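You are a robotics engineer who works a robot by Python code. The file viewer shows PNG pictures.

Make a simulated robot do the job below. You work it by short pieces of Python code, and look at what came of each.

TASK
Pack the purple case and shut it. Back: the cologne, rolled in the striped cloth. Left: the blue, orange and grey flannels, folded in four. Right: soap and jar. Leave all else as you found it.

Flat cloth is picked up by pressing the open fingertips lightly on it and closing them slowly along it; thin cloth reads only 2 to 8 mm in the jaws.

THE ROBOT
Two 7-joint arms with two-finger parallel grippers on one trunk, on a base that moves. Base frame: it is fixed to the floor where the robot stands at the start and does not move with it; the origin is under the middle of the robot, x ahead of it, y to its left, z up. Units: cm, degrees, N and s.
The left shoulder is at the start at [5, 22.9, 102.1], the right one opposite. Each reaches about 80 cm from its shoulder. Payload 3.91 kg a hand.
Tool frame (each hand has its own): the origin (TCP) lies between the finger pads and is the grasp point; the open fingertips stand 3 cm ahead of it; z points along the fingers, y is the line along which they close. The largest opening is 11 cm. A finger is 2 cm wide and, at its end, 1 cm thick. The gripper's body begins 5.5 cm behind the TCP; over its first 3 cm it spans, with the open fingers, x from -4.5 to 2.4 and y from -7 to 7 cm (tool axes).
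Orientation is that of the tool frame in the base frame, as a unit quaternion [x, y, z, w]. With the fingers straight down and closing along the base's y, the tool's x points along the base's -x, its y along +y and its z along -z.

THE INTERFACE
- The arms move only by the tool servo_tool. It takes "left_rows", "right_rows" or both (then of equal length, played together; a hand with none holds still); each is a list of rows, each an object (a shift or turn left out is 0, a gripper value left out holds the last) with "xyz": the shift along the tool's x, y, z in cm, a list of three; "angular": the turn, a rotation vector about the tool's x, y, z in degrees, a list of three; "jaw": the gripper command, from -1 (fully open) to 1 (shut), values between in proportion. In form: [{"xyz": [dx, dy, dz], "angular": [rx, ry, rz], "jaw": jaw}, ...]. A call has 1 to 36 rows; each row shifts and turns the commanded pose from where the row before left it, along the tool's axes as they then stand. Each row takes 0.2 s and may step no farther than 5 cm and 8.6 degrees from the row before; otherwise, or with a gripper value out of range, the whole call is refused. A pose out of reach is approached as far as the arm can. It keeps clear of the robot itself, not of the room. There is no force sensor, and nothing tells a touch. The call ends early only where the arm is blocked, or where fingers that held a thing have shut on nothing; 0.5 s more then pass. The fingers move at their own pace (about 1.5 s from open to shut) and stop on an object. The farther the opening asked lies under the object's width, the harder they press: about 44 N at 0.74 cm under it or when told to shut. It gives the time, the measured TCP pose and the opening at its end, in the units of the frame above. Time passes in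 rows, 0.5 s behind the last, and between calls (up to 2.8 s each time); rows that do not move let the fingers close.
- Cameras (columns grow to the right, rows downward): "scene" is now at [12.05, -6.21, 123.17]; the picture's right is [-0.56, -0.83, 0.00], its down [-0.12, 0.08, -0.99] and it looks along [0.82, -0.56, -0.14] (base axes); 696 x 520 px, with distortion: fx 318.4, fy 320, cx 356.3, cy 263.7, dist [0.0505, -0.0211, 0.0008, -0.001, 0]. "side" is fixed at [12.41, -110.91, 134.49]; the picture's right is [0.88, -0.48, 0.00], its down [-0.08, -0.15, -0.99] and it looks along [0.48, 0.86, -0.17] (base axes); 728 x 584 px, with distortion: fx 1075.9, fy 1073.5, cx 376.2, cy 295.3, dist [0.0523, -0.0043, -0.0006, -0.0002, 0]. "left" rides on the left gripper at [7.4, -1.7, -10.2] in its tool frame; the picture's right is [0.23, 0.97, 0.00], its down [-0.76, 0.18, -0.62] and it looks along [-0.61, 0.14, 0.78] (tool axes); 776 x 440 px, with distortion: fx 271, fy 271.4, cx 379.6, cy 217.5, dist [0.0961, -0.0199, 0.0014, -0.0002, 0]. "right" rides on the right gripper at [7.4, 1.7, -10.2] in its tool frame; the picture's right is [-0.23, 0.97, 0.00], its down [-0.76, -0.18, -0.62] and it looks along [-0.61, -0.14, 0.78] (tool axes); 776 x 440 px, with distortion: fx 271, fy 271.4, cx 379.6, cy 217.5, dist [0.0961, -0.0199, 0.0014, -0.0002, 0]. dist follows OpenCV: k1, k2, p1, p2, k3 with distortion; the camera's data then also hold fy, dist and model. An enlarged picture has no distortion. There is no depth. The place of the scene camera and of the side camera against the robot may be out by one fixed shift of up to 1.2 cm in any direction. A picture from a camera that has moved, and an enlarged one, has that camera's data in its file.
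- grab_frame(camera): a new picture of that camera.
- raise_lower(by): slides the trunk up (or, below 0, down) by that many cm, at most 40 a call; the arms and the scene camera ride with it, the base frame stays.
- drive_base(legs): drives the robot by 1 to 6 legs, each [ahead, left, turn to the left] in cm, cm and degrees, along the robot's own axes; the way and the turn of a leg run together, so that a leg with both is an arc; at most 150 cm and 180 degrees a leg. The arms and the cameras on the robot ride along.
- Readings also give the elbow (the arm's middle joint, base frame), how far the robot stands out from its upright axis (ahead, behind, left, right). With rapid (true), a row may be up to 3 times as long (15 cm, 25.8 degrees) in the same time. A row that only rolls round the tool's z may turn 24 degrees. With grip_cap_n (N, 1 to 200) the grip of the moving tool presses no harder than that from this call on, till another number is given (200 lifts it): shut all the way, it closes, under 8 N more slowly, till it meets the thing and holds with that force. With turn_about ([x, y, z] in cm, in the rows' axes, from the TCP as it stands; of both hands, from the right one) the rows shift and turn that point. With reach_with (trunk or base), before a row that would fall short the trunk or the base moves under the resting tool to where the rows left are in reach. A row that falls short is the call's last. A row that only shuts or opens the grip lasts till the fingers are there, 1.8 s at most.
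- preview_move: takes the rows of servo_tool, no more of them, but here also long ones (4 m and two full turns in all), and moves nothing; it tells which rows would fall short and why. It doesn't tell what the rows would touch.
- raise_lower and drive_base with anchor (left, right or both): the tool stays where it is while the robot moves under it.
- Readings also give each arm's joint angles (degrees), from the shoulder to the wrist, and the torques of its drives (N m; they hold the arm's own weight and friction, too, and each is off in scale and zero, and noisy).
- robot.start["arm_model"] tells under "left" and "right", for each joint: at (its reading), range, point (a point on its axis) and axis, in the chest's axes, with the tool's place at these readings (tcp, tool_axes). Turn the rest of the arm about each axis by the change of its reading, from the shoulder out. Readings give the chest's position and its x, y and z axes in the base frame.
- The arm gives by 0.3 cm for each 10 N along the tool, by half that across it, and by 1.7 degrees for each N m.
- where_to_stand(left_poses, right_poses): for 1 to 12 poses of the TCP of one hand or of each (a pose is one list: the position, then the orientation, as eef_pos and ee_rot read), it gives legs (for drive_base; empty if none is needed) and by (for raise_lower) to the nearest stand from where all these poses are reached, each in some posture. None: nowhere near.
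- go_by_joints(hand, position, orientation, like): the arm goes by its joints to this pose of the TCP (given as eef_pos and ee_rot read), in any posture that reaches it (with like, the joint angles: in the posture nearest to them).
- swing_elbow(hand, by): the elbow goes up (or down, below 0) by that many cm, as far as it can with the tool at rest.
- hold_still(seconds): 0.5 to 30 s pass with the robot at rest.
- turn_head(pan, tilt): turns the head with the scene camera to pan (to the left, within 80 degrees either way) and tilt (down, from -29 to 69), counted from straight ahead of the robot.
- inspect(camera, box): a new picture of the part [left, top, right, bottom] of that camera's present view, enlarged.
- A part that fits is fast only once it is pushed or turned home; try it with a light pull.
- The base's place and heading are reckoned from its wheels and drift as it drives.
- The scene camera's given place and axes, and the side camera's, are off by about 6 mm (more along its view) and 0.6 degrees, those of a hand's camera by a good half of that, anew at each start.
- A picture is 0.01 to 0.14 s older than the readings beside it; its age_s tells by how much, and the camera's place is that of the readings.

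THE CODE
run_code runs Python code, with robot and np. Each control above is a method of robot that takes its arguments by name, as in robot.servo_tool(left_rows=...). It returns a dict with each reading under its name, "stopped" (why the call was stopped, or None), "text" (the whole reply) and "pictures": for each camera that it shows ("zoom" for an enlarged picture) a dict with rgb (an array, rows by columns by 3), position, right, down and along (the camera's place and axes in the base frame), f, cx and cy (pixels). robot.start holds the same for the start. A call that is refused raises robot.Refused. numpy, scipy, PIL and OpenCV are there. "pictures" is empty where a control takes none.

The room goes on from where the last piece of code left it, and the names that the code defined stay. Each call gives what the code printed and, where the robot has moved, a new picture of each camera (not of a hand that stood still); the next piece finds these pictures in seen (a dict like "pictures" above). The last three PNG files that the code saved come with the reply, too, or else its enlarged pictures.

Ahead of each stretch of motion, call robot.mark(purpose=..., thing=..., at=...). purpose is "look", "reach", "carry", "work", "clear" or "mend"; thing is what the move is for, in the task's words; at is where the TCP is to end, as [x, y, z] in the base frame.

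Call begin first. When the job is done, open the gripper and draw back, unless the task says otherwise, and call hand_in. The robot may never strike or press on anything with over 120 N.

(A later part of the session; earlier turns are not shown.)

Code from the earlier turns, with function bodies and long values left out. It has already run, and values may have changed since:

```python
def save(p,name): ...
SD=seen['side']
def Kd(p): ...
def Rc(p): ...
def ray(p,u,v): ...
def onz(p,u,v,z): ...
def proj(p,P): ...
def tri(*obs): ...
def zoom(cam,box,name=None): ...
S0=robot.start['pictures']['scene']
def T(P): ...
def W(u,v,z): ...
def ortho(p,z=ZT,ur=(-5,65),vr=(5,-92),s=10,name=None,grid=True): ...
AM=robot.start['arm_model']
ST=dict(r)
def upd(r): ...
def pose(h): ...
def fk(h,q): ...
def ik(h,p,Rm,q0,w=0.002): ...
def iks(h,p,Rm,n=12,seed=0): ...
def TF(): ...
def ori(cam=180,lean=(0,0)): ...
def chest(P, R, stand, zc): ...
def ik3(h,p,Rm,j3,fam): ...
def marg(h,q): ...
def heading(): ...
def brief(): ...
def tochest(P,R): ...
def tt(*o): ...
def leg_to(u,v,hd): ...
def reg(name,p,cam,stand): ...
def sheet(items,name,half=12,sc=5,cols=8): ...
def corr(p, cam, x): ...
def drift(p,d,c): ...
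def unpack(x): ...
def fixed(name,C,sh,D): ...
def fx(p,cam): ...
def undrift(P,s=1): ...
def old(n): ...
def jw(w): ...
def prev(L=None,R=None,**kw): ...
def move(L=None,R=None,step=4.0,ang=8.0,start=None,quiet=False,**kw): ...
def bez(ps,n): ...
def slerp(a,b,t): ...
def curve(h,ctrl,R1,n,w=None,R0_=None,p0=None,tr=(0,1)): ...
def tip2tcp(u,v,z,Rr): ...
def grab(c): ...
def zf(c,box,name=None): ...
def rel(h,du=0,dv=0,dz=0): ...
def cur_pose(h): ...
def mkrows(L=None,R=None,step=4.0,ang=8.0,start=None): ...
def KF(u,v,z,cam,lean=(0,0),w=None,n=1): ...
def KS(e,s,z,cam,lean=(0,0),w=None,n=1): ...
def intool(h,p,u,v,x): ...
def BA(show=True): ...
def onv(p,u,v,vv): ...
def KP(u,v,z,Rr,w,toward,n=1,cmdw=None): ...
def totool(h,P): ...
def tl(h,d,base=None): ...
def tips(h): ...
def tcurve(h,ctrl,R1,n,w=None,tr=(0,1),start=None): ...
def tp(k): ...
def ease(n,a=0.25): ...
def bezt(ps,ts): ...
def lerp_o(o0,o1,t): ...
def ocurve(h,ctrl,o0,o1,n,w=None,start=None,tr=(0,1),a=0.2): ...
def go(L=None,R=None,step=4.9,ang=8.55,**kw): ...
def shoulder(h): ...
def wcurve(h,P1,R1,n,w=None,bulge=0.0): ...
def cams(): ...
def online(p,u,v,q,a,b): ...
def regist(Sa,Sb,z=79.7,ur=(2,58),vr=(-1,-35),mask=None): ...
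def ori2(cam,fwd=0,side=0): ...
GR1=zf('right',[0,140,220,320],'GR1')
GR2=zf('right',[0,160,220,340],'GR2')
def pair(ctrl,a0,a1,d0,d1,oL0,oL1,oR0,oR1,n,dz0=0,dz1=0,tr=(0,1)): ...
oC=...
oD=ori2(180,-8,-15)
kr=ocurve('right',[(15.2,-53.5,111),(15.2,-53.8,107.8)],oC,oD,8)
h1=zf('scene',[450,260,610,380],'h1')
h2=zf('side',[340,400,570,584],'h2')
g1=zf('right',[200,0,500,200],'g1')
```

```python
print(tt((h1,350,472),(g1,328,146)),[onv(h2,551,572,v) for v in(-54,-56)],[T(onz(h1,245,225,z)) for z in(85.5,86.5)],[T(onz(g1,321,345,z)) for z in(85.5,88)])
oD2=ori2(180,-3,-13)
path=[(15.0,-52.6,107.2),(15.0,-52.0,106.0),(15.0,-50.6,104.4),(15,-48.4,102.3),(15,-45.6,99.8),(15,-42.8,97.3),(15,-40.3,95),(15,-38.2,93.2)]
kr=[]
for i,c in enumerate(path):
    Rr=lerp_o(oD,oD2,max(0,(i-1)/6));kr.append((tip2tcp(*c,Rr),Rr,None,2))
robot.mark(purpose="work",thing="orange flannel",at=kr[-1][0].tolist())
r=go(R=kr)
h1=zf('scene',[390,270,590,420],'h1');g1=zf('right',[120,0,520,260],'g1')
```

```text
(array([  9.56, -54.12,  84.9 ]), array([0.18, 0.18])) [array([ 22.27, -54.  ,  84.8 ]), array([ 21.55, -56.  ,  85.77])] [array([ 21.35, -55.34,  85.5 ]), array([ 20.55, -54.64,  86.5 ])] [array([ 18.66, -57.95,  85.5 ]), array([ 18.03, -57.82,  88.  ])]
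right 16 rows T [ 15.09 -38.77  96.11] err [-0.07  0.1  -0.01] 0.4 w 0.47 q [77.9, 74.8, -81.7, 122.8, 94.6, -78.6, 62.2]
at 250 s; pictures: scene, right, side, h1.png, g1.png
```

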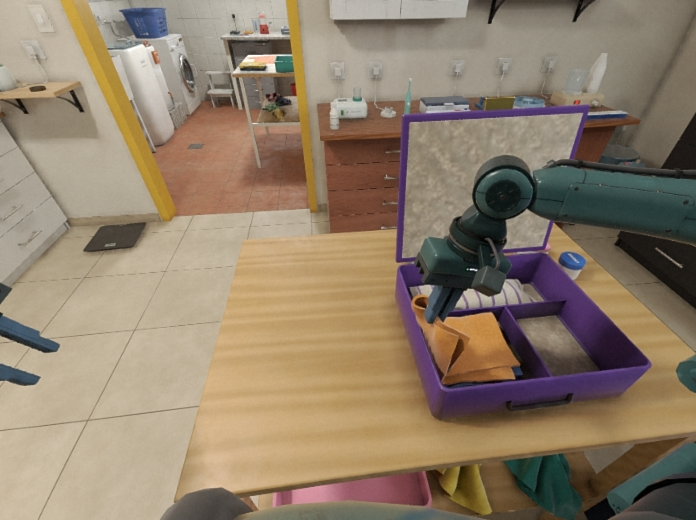

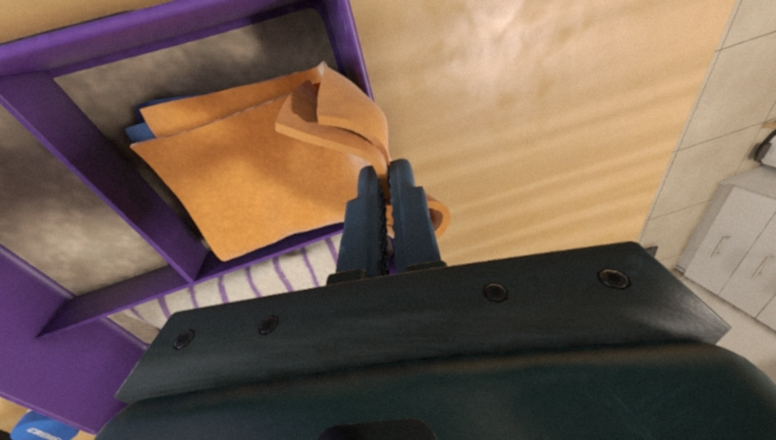

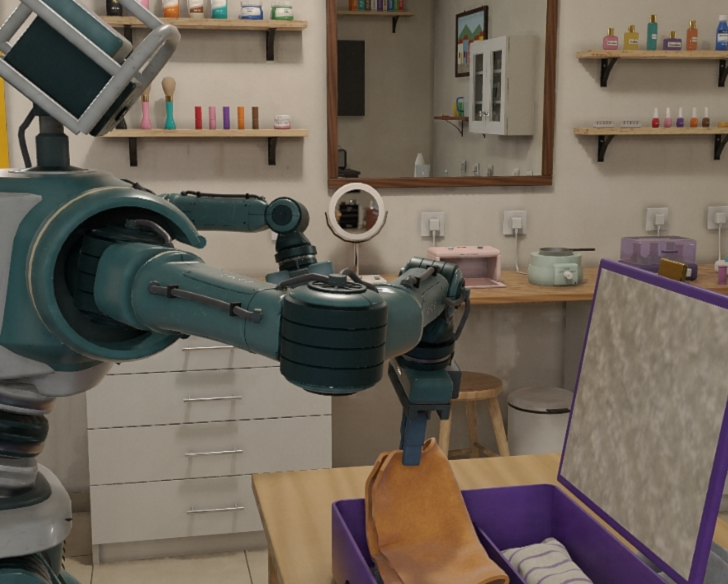

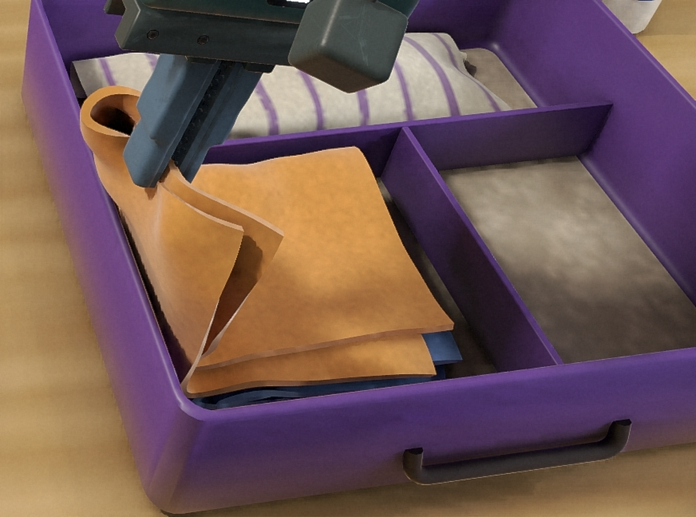

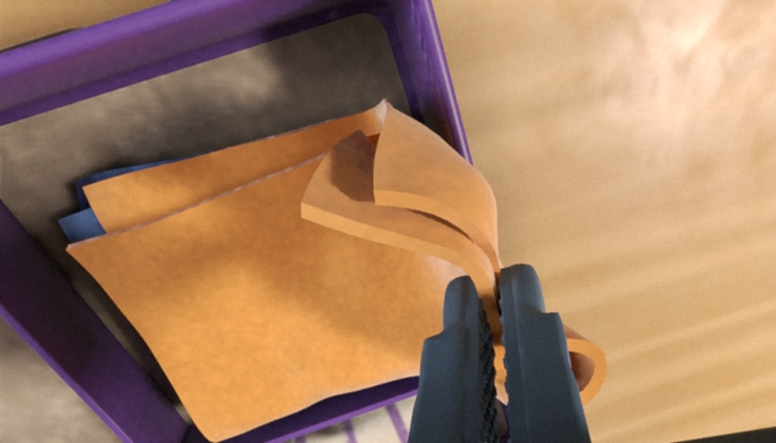

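```python
brief()
print(tt((g1,67,248),(h1,453,326)))
print(tt((g1,84,187),(h1,434,375)))
print(tt((g1,213,440),(h1,357,147)))
print(tips('right'))
import inspect as _i
```

```text
left T [11.45 14.9  98.84] w 3.02 q [90.3, 62.0, -91.1, 101.1, 102.0, -73.2, -78.2] elb [-20.09  30.66 117.2 ]
right T [ 15.09 -38.77  96.11] w 0.47 q [77.9, 74.8, -81.7, 122.8, 94.6, -78.6, 62.2] elb [  0.98 -69.06 115.29]
t 250.4 chest [-27.41 -22.63 117.13] hd 15.55 out [53.0, 30.0, 56.0, 59.0] stopped None
(array([ 11.32, -53.6 ,  83.94]), array([0.14, 0.14]))
(array([  9.53, -52.13,  82.82]), array([0.17, 0.17]))
(array([ 20.66, -52.12,  86.58]), array([0.06, 0.06]))
[75.04 -7.07 93.2 ]
at 250 s; pictures: none, as the robot has not moved
```

```python
from PIL import Image
a=grab('scene');b=grab('right');c=grab('side')
for n,p in (('a',a),('b',b),('c',c)):
    Image.fromarray(p['rgb']).save(f'/tmp/{n}.png')
```

```text
at 250 s; pictures: a.png, b.png, c.png
```

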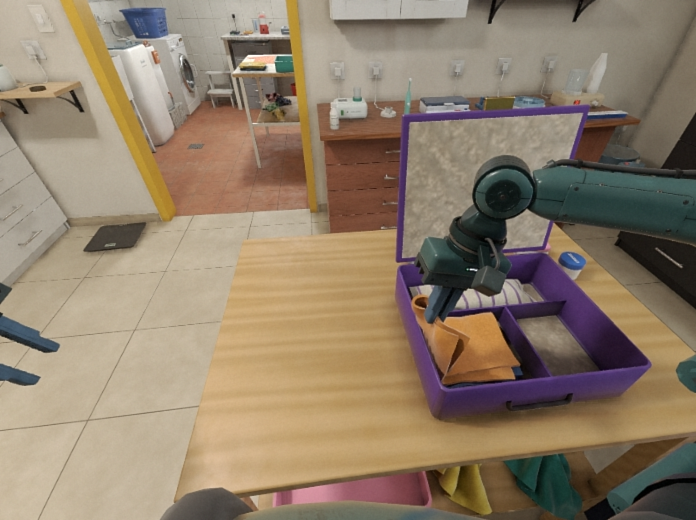

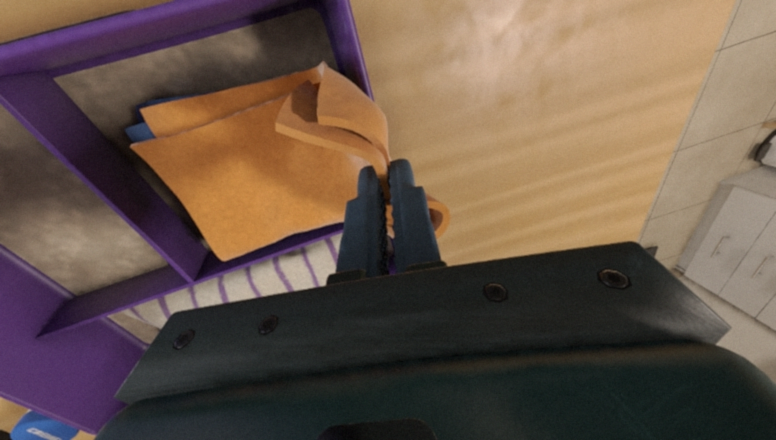

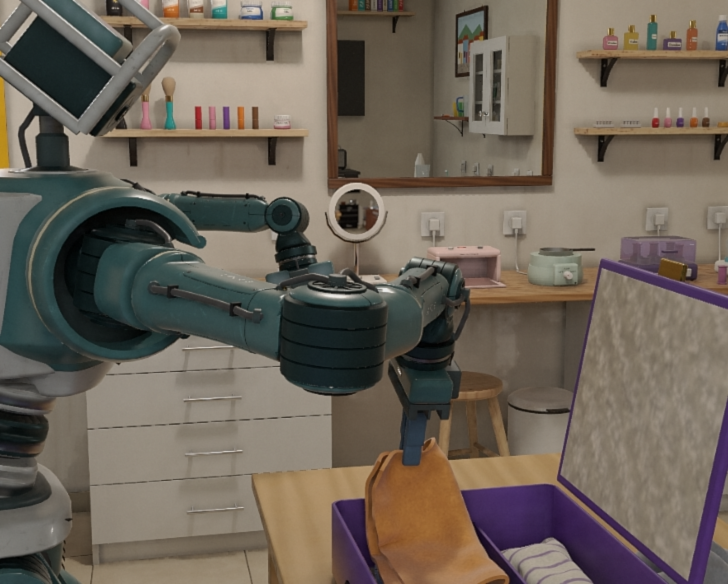

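```python
h2=zf('scene',(400,270,560,400),'h2')
s2=zf('side',(330,420,560,584),'s2')
g2=zf('right',(100,40,460,300),'g2')
```

```text
at 250 s; pictures: h2.png, s2.png, g2.png
```

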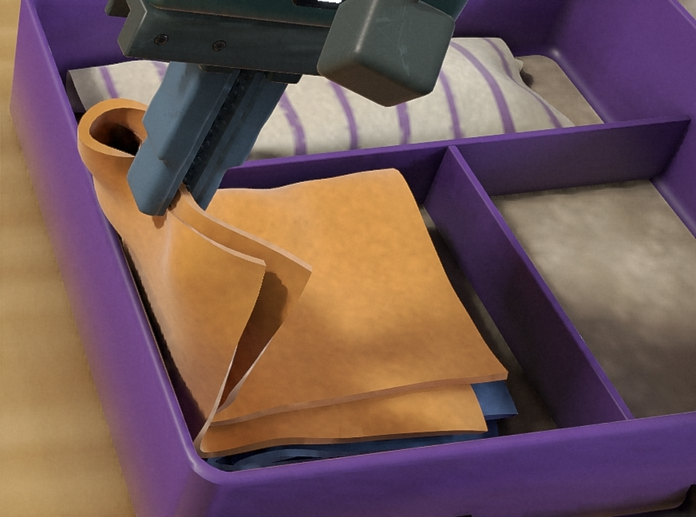

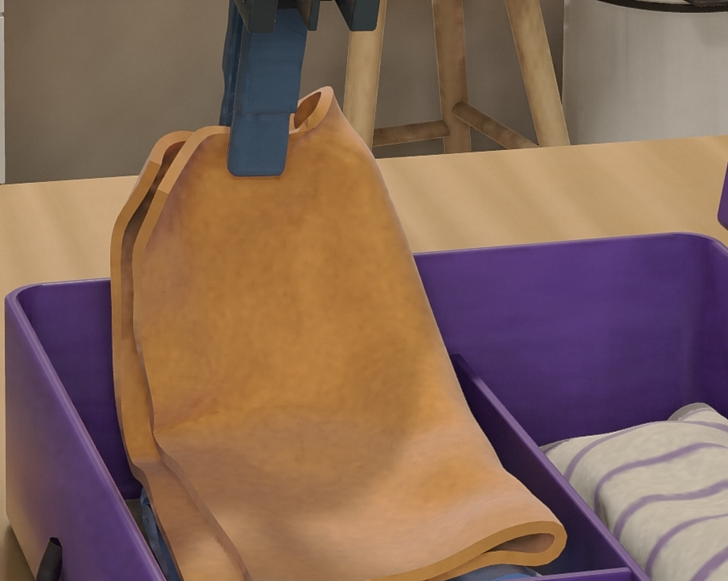

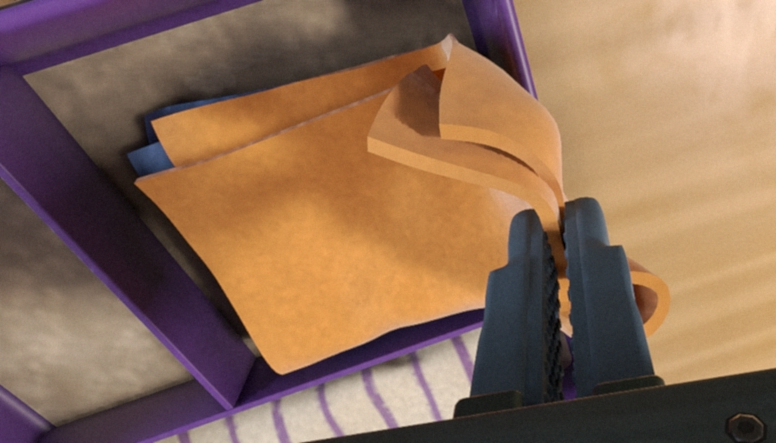

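```python
oE=(183,(93,38))
pts=[(15.0,-41.0,93.7),(15.2,-44,92.9),(15.3,-47,91.1),(15.4,-49.3,88.8),(15.5,-50.5,86.6)]
K=[]
for i,p in enumerate(pts):
    Q=lerp_o(oD2,oE,(i+1)/len(pts));K.append((tip2tcp(*p,Q),Q,None,2))
robot.mark(purpose='work',thing='orange flannel',at=list(map(float,K[-1][0])))
r=go(R=K)
h3=zf('scene',(400,270,560,400),'h3')
s3=zf('side',(330,420,560,584),'s3')
g3=zf('right',(200,40,560,300),'g3')
```

```text
right 10 rows T [ 15.6  -52.32  88.93] err [ 0.    0.03 -0.03] 0.2 w 0.47 q [65.1, 95.3, -91.9, 103.8, 129.0, -56.0, -0.6]
at 253 s; pictures: scene, right, side, h3.png, s3.png, g3.png
```

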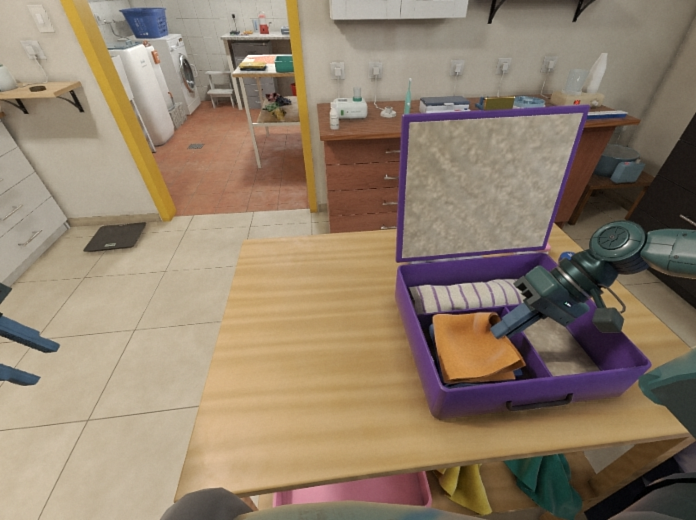

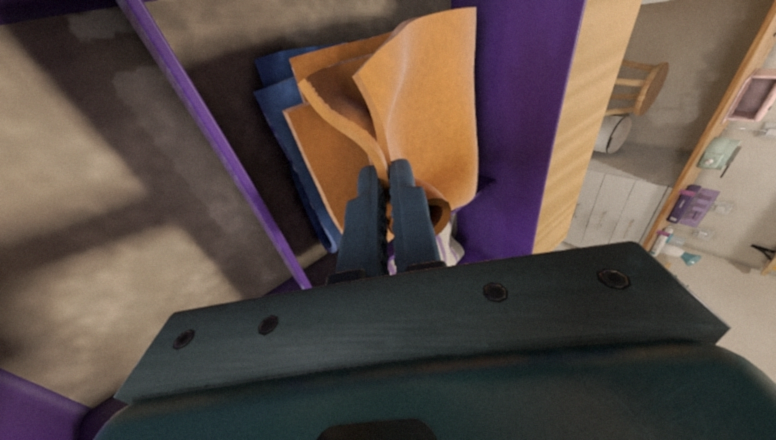

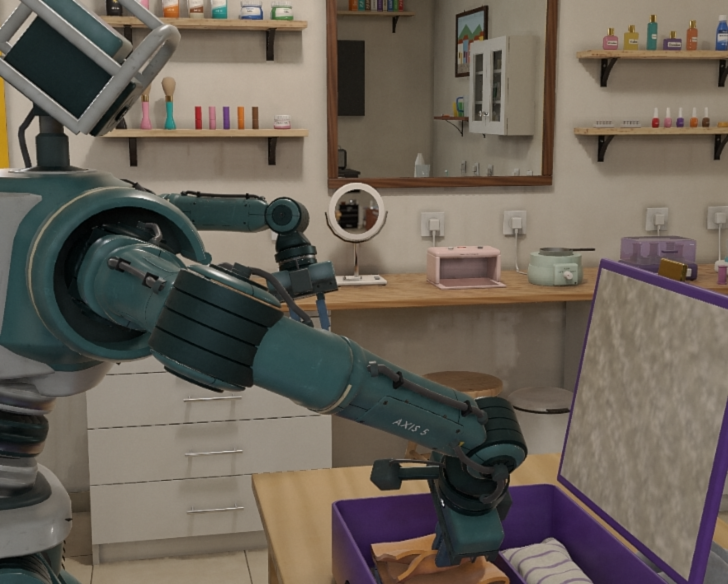

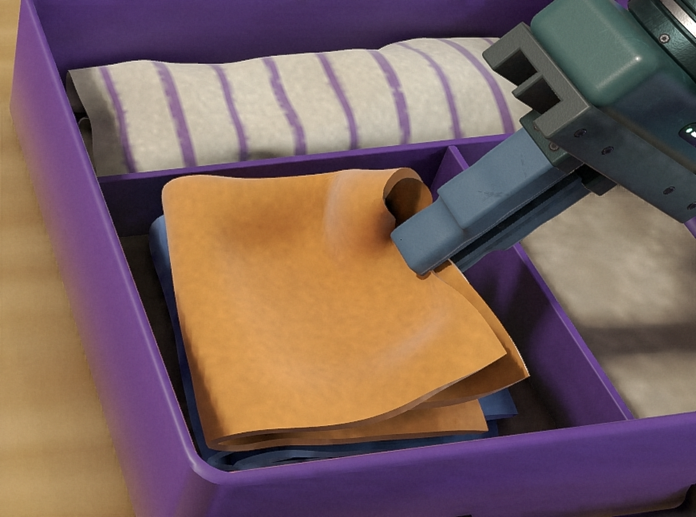

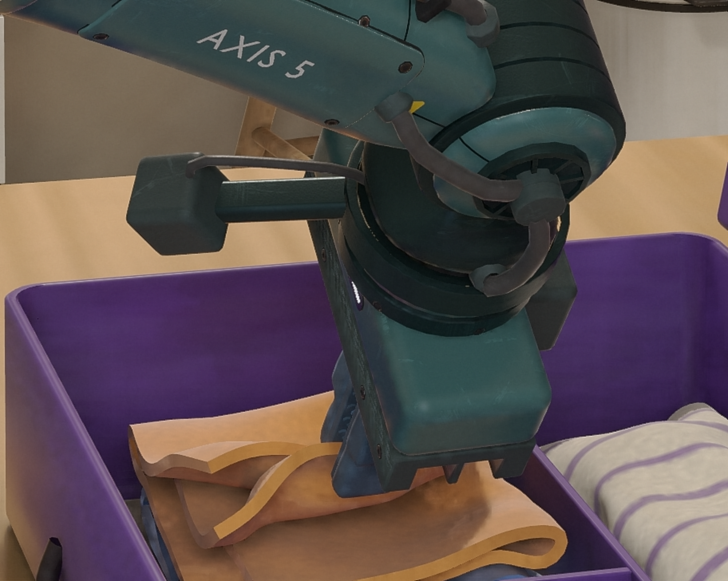

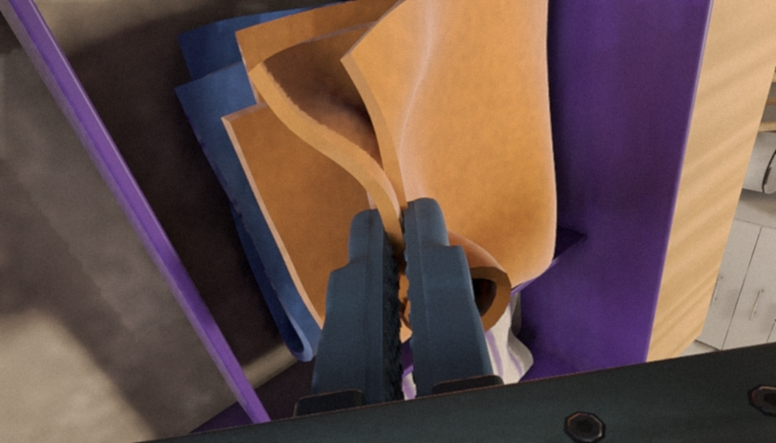

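```python
QE=lerp_o(oD2,oE,1.0)
k=lambda u,v,z,w=None,n=1:(tip2tcp(u,v,z,QE),QE,w,n)
robot.mark(purpose='clear',thing='orange flannel',at=list(map(float,k(15.5,-54,95)[0])))
r=go(R=[k(15.5,-50.9,85.8,None,2),k(15.5,-51.0,85.8,1.7,4),k(15.5,-51.0,85.8,1.7,1),k(15.5,-52.9,86.4,None,2),k(15.5,-54.6,88.3,None,2),k(15.4,-55.5,92,None,1),k(15.2,-55.5,96,None,2)])
h3=zf('scene',(400,270,560,400),'h3')
s3=zf('side',(330,420,560,584),'s3')
g3=zf('right',(200,40,560,300),'g3')
```

```text
right 14 rows T [ 15.21 -57.23  98.4 ] err [-0.09  0.12  0.04] 0.4 w 1.74 q [72.7, 103.8, -83.4, 102.5, 130.3, -74.5, 2.2]
at 256 s; pictures: scene, right, side, h3.png, s3.png, g3.png
```

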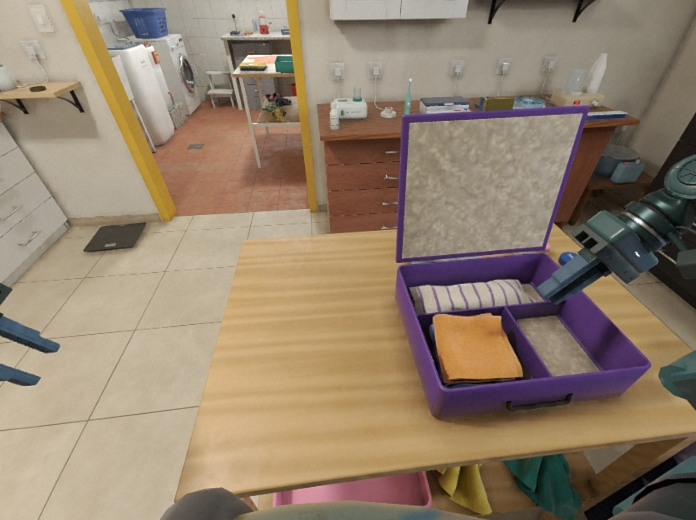

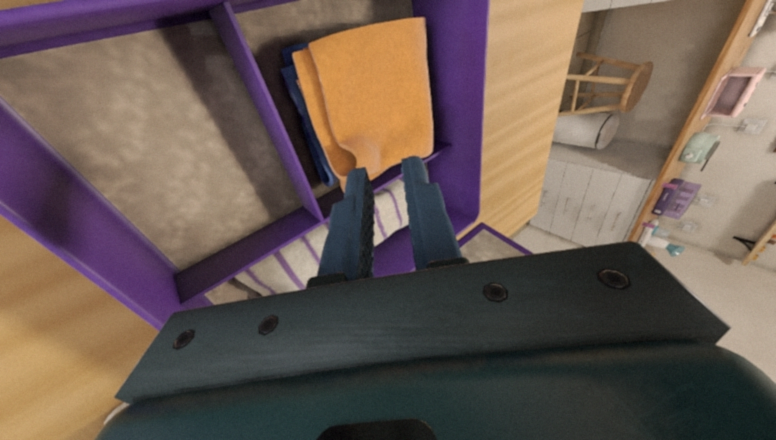

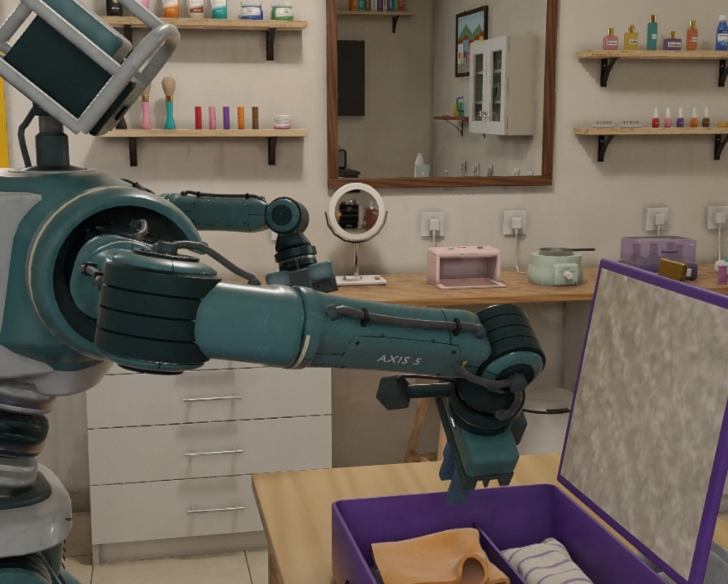

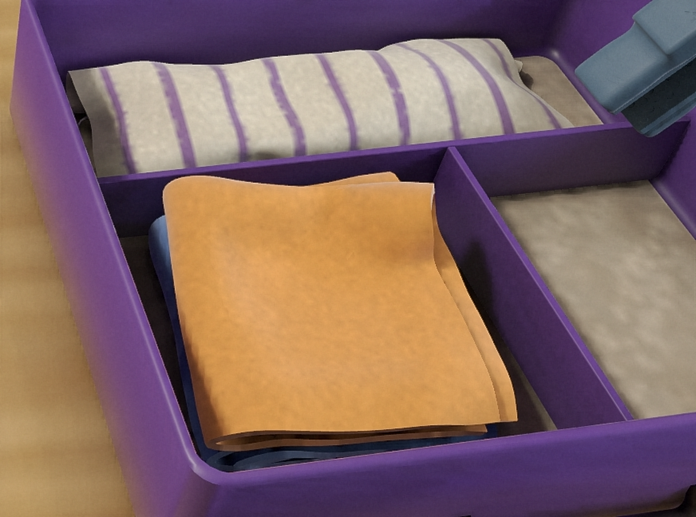

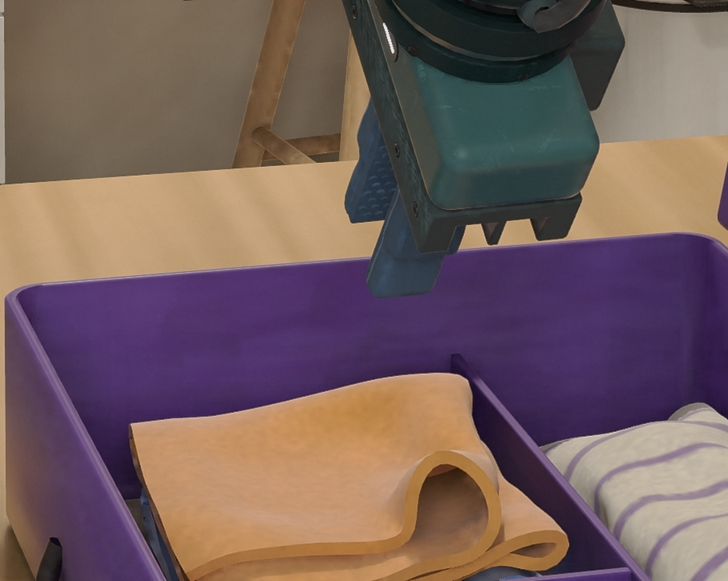

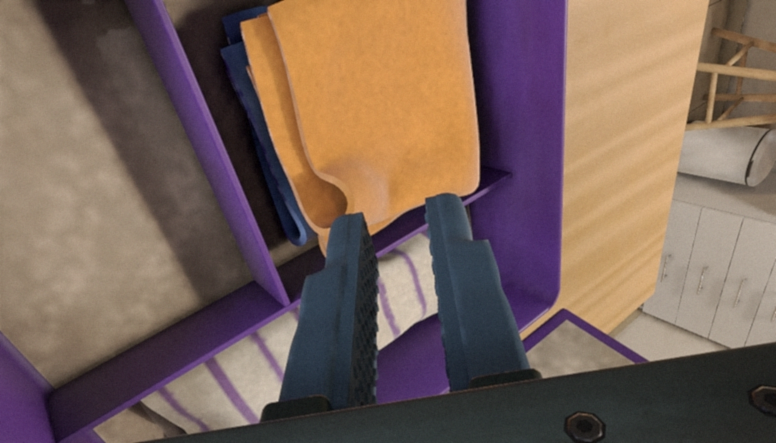

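```python
print('loop top',tt((h3,434,184),(s3,447,452)))
print('front-left',tt((h3,212,440),(s3,131,425)))
print('back-left',tt((h3,172,180),(s3,462,377)))
print('front-right top',tt((h3,500,422),(s3,188,575)))
print('lower loop',tt((h3,398,176),(s3,560,528)))
print(tips('right'),T(tips('right')))
for n in ('GR1','GR2'):
    p=globals()[n];Image.fromarray(p['rgb']).save(n+'.png');print(n,T(p['position']))
```

```text
loop top (array([ 18.23, -52.43,  87.84]), array([0.33, 0.33]))
front-left (array([  9.75, -40.07,  84.12]), array([0.04, 0.04]))
back-left (array([ 21.81, -41.87,  85.77]), array([0.08, 0.08]))
front-right top (array([  9.24, -52.11,  83.93]), array([0.05, 0.05]))
lower loop (array([ 21.72, -53.1 ,  84.85]), array([0.06, 0.06]))
[ 69.97 -23.61  96.  ] [ 15.2 -55.5  96. ]
GR1 [ 29.31 -21.13  93.18]
GR2 [ 29.28 -22.52  91.08]
at 256 s; pictures: GR1.png, GR2.png
```

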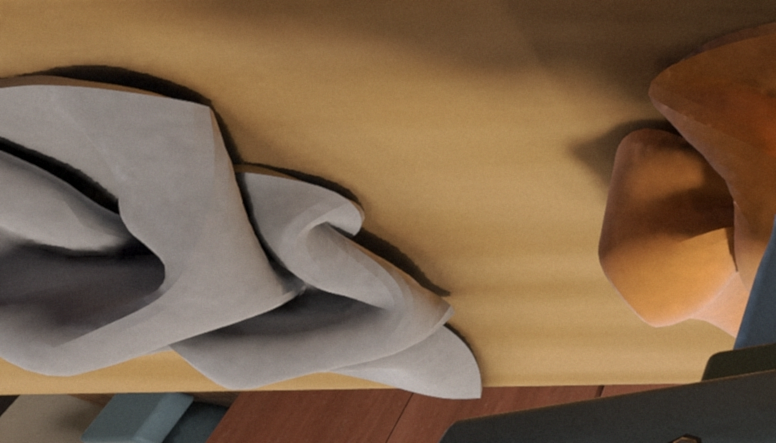

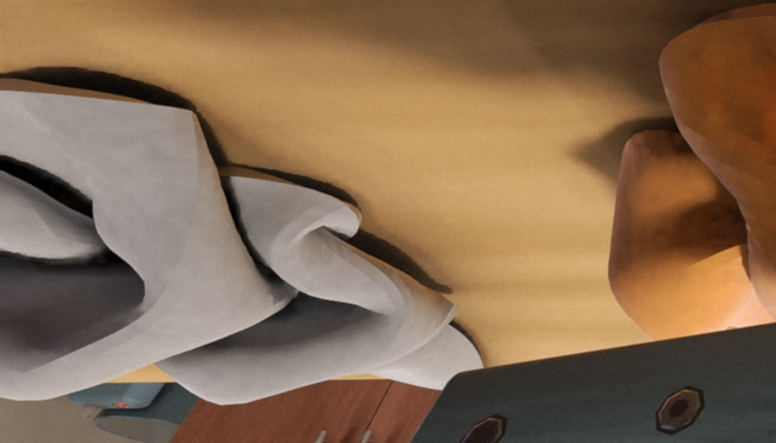

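```python
print('A',tt((GR1,210,106),(GR2,194,110)))
print('B',tt((GR1,452,308),(GR2,456,307)))
print('tip',tt((GR1,362,212),(GR2,360,214)))
print('D',tt((GR1,305,289),(GR2,298,293)))
for nm,(x,y) in dict(A=(210,106),B=(452,308),C=(481,398),E=(240,170),F=(362,212)).items():
    print(nm,[onz(GR1,x,y,z) for z in (80,81,82)])
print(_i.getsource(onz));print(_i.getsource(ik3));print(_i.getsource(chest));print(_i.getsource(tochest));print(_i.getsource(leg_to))
im=ortho(GR1,80.5,(30,65),(-20,-62),18,'o1')
print(shoulder('left'),T(shoulder('left')),T(shoulder('right')))
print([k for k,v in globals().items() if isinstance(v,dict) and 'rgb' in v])
```

```text
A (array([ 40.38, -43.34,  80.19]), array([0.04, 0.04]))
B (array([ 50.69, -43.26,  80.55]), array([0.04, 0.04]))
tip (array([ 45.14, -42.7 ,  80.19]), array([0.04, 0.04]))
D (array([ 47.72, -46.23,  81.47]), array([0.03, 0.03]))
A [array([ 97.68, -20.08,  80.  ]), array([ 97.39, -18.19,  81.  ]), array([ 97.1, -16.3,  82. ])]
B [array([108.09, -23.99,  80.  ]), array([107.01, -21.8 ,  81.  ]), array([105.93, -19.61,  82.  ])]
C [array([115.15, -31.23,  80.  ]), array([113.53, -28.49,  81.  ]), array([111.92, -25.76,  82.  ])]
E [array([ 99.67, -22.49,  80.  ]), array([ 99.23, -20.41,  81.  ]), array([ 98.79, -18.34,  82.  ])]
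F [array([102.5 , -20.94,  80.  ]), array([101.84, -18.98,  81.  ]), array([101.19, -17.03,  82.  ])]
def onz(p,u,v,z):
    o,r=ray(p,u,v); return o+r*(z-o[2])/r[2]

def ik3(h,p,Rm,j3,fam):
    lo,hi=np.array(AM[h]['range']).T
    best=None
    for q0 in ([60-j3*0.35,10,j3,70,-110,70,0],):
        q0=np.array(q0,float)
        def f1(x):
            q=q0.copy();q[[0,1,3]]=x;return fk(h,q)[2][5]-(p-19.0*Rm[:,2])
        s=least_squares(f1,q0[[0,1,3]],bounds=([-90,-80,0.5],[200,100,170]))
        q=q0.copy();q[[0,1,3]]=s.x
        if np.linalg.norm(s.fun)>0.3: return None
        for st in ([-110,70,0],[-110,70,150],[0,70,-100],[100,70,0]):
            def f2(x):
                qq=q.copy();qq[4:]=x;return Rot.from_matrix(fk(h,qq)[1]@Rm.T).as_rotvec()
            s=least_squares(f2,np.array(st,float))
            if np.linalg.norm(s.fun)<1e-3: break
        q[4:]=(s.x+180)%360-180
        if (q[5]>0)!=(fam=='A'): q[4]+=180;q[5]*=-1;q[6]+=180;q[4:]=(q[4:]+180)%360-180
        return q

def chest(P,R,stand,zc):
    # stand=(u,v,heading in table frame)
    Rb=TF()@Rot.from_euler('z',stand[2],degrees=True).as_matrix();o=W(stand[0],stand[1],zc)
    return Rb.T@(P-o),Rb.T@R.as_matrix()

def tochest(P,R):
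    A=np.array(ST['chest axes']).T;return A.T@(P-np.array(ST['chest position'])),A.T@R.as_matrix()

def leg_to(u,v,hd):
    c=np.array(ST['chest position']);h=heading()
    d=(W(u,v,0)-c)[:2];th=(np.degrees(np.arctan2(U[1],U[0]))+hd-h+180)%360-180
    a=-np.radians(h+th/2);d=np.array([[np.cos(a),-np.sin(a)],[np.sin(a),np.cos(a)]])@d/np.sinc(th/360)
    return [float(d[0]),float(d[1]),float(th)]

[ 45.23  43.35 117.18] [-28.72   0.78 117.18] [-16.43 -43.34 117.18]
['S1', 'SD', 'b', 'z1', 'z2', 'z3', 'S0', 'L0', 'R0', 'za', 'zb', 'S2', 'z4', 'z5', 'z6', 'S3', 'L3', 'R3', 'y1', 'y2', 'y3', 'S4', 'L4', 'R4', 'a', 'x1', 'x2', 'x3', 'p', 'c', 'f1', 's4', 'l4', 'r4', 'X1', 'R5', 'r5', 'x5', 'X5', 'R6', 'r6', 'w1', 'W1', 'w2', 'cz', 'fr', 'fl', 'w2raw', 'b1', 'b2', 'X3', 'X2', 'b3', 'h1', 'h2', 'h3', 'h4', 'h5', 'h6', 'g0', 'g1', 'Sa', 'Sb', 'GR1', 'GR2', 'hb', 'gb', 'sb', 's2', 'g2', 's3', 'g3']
at 256 s; pictures: o1.png
```

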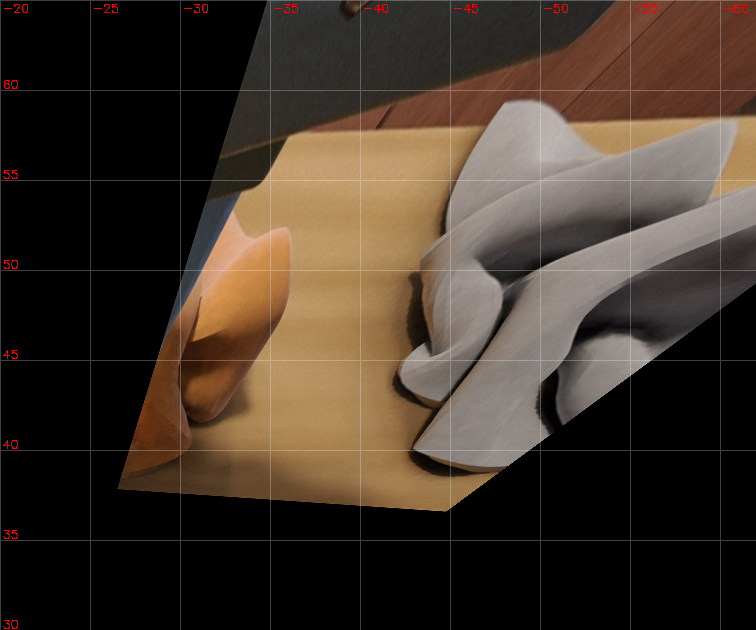

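```python
print(AM['left']['range'])
q=np.array(ST['left_joint angles'],float)
pts_=fk('left',q)[2];print(np.round(pts_,1))
for j4 in (0,10,20,30,40):
    qq=q.copy();qq[3]=j4;P_=fk('left',qq)[2];print(j4,np.linalg.norm(P_[5]-P_[1]))
l=grab('left');save(l,'l.png')
save(S0,'S0.png');save(SD,'SD.png')
```

```text
[[-66.0, 170.0], [-23.0, 147.0], [-147.0, 147.0], [2.0, 144.0], [-164.0, 164.0], [-115.0, 115.0], [-172.0, 172.0]]
[[ 5.  16.5  0. ]
 [ 5.  22.9  0. ]
 [ 9.4 31.1  0. ]
 [21.3 49.3  0. ]
 [30.  44.8 -0.2]
 [45.9 32.  -0.5]
 [46.3 30.2 -5.7]]
0 60.99992603666774
10 61.11745738755071
20 60.769971288514355
30 59.96011445690739
40 58.694055571607855
at 256 s; pictures: l.png, S0.png, SD.png
```

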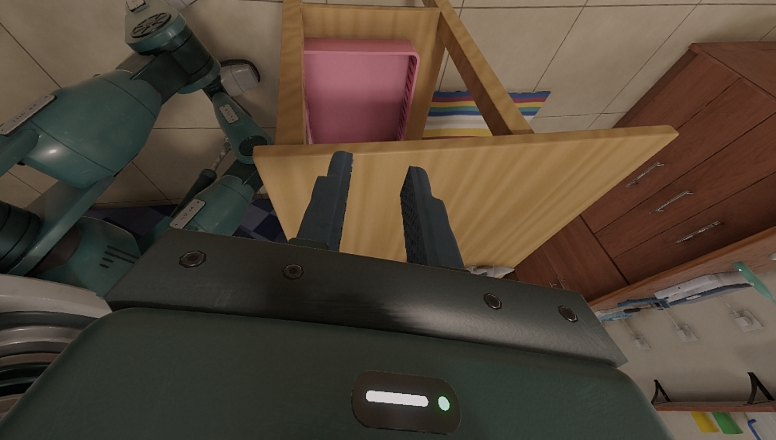

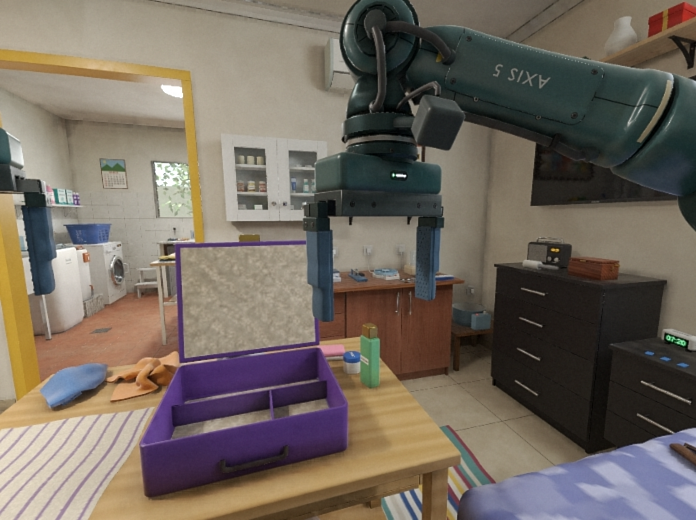

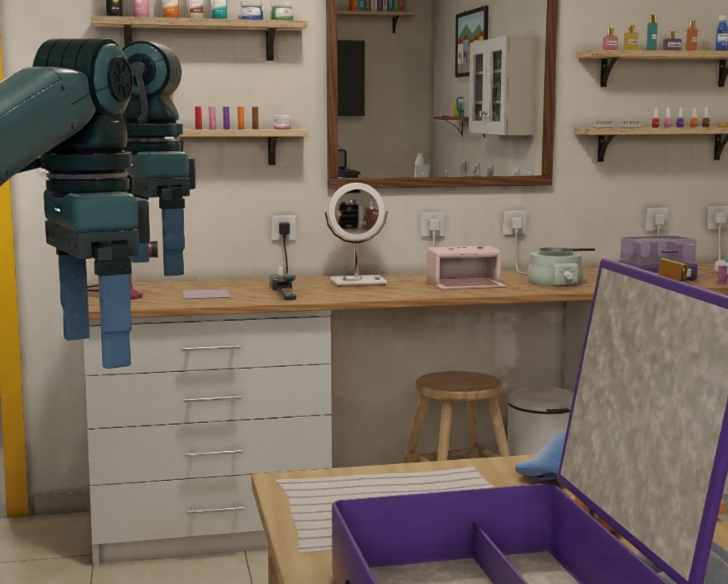

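```python
print(T(l['position']))
for nm,(x,y) in dict(knee=(220,75),kneeout=(150,30),thigh=(130,160),hip=(40,140),foot=(255,75),knee2=(268,145),shelfFL=(283,8),shelfL=(300,10),tableFL=(254,147)).items():
    o,r_=ray(l,x,y);oT=T(o);dT=TF().T@r_
    print(nm,[np.round(oT+dT*(v-oT[1])/dT[1],1) for v in (-3,-8,-14,-28)])
lz=zf('left',(0,0,340,260),'lz')
```

```text
[  9.65  25.22 106.24]
knee [array([-8. , -3. , 55.9]), array([-11.1,  -8. ,  47. ]), array([-14.8, -14. ,  36.3]), array([-23.6, -28. ,  11.3])]
kneeout [array([-21.4,  -3. ,  41.9]), array([-26.8,  -8. ,  30.5]), array([-33.4, -14. ,  16.8]), array([-48.8, -28. , -15.1])]
thigh [array([-15.4,  -3. ,  75.7]), array([-19.8,  -8. ,  70.3]), array([-25.1, -14. ,  63.8]), array([-37.5, -28. ,  48.7])]
hip [array([-25.8,  -3. ,  71.7]), array([-32. ,  -8. ,  65.6]), array([-39.6, -14. ,  58.3]), array([-57.1, -28. ,  41.2])]
foot [array([-2.5, -3. , 55.6]), array([-4.7, -8. , 46.6]), array([ -7.3, -14. ,  35.9]), array([-13.3, -28. ,  10.8])]
knee2 [array([ 0.5, -3. , 73.4]), array([-1.1, -8. , 67.6]), array([ -3. , -14. ,  60.7]), array([ -7.5, -28. ,  44.4])]
shelfFL [array([ 1.5, -3. , 28.8]), array([ 0.1, -8. , 15.1]), array([ -1.6, -14. ,  -1.3]), array([ -5.7, -28. , -39.7])]
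shelfL [array([ 5.2, -3. , 29.4]), array([ 4.4, -8. , 15.7]), array([  3.5, -14. ,  -0.6]), array([  1.3, -28. , -38.7])]
tableFL [array([-1.3, -3. , 73.8]), array([-3.2, -8. , 68. ]), array([ -5.6, -14. ,  61.1]), array([-11., -28.,  45.])]
at 256 s; pictures: lz.png
```

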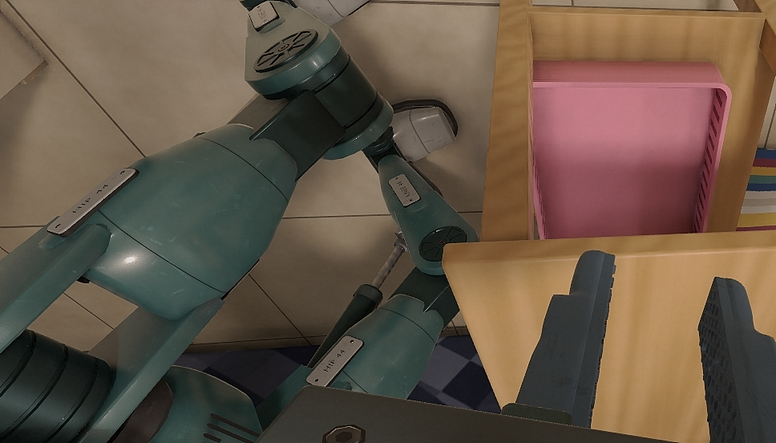

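```python
print(T(np.zeros(3)),T(c['position']))
oG=(105,(255+0,42))
oG=(75,(255,42))
RG=ori(*oG)
print(np.round(TF().T@RG.as_matrix(),2))
for st in [(-27,-36,-40),(-27,-38,-40),(-27,-36,-35)]:
    for tp_ in [(41,-45,80.6),(24,-10,93),(41,-30,88)]:
        print(st,tp_,ik3('left',*chest(tip2tcp(*tp_,RG),RG,st,117.15),-90,'B'))
print(ik3('left',*tochest(tip2tcp(24,-10,93,RG),RG),-90,'B'))
```

```text
[-58.64 -54.26   0.  ] [ -13.96 -155.55  134.4 ]
[[ 0.19  0.97 -0.17]
 [ 0.72 -0.26 -0.65]
 [-0.67  0.   -0.74]]
(-27, -36, -40) (41, -45, 80.6) [ 66.59  50.9  -90.    46.18 138.77 -59.8  -92.19]
(-27, -36, -40) (24, -10, 93) None
(-27, -36, -40) (41, -30, 88) [ 70.93  73.63 -90.    58.89 139.58 -70.18 -95.84]
(-27, -38, -40) (41, -45, 80.6) [ 66.    53.57 -90.    47.75 139.5  -60.25 -93.54]
(-27, -38, -40) (24, -10, 93) None
(-27, -38, -40) (41, -30, 88) [ 70.29  75.1  -90.    57.8  140.49 -71.75 -98.08]
(-27, -36, -35) (41, -45, 80.6) [ 68.33  40.43 -90.    36.64 137.42 -63.61 -93.65]
(-27, -36, -35) (24, -10, 93) None
(-27, -36, -35) (41, -30, 88) [ 73.14  64.71 -90.    53.74 137.35 -72.12 -95.1 ]
[ 81.96  12.13 -90.    49.02 127.47 -80.81 -89.42]
at 256 s; pictures: none, as the robot has not moved
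```

```python
Rr_=tcurve('right',[(15.8,-53,93),(17.0,-51.2,89.6)],QE,4,w=0.6)+[k(18.2,-51.0,87.8,None,1),k(19.2,-51.0,86.7,None,1),k(19.9,-51.0,86.1,None,1),k(20.0,-51.0,86.0,None,1),k(20.0,-51.0,86.0,None,1),k(20.0,-51.3,87.5,None,1),k(19.5,-52.5,91,None,1),k(18.3,-54,95,None,1),k(16.8,-55.5,98,None,1),k(16,-56,99,None,1)]
Ll_=tcurve('left',[(20,2,97),(26,-18,95)],RG,len(Rr_),w=4.2)
robot.mark(purpose='work',thing='orange flannel',at=list(map(float,k(20,-51,86)[0])))
r=go(L=Ll_,R=Rr_)
h3=zf('scene',(400,270,560,400),'h3')
s3=zf('side',(330,420,560,584),'s3')
```

```text
left 14 rows T [ 26.46 -16.06  97.23] err [-0.06  0.    0.  ] 0.1 w 4.21 q [81.6, -1.2, -83.0, 38.3, 121.0, -82.6, -85.0]
right 14 rows T [ 16.03 -57.76 101.44] err [-0.06  0.08  0.08] 0.2 w 0.65 q [75.6, 103.1, -80.1, 100.4, 130.3, -80.3, 5.1]
at 260 s; pictures: scene, right, left, side, h3.png, s3.png
```

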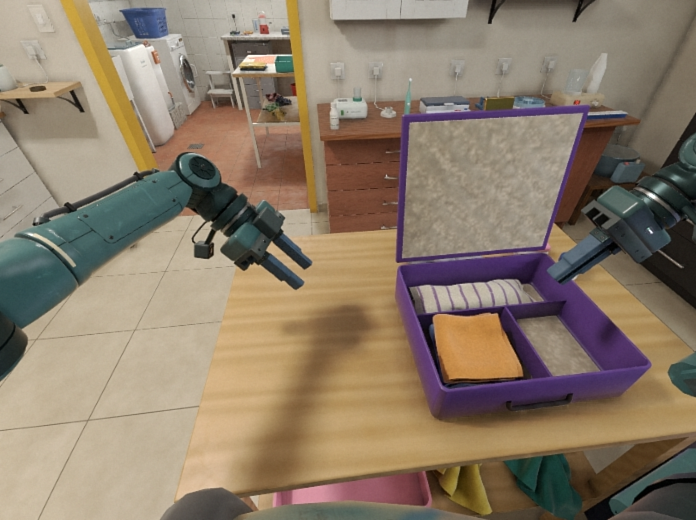

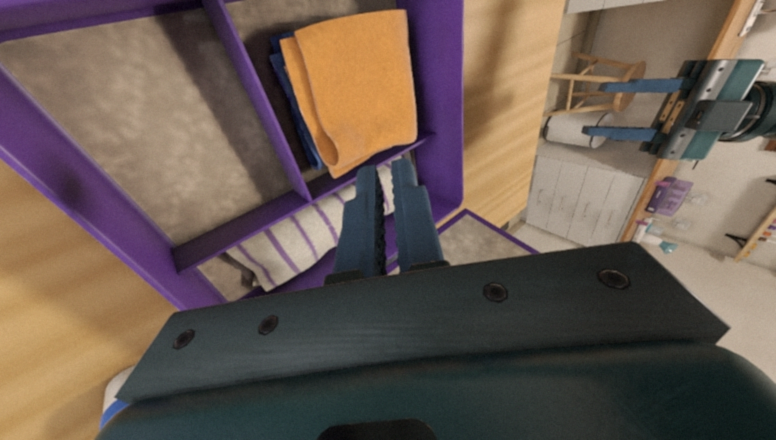

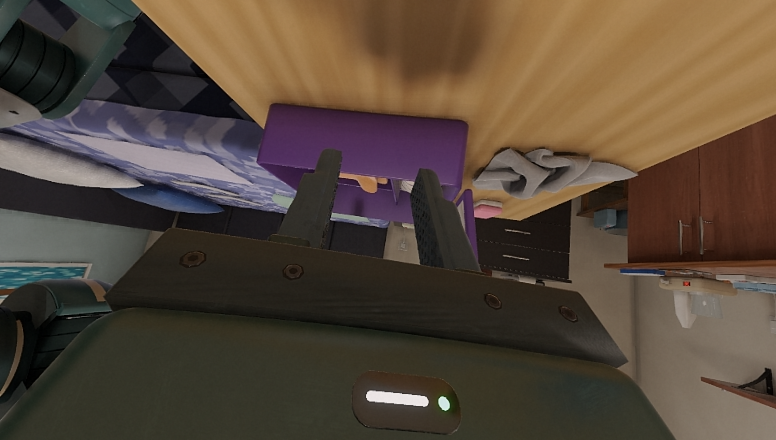

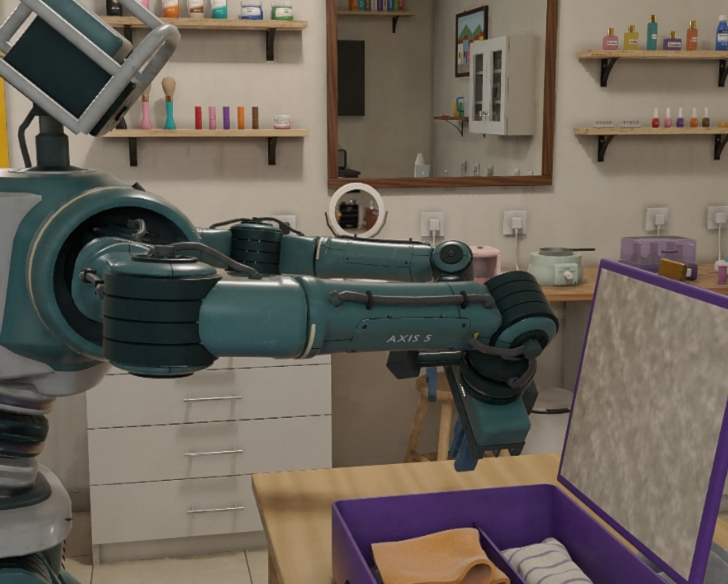

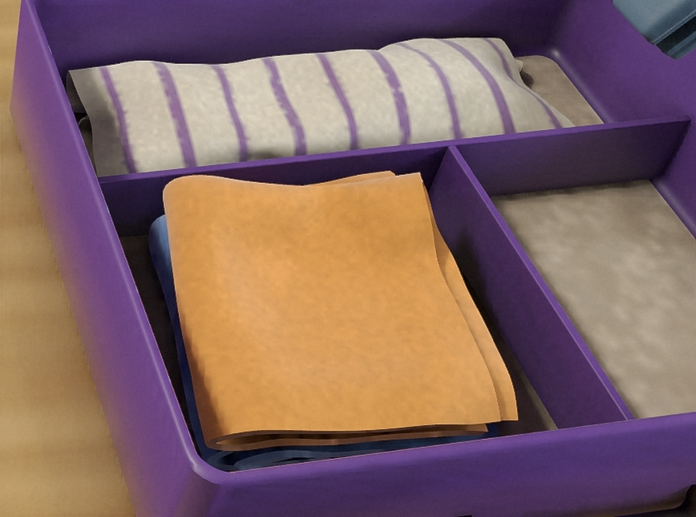

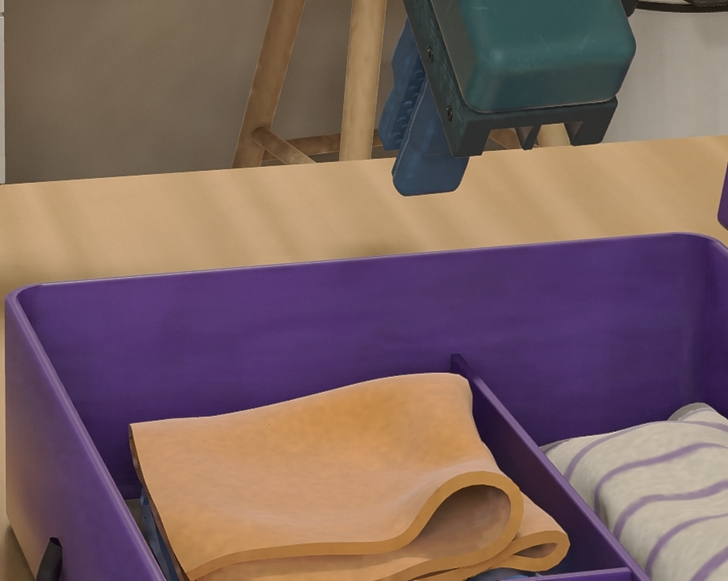

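```python
GL1=zf('left',(440,110,660,240),'GL1')
im=Image.fromarray(GL1['rgb']).rotate(180);im.save('GL1r.png')
print(T(GL1['position']))
```

```text
[28.22 -3.61 99.85]
at 260 s; pictures: GL1.png, GL1r.png
```

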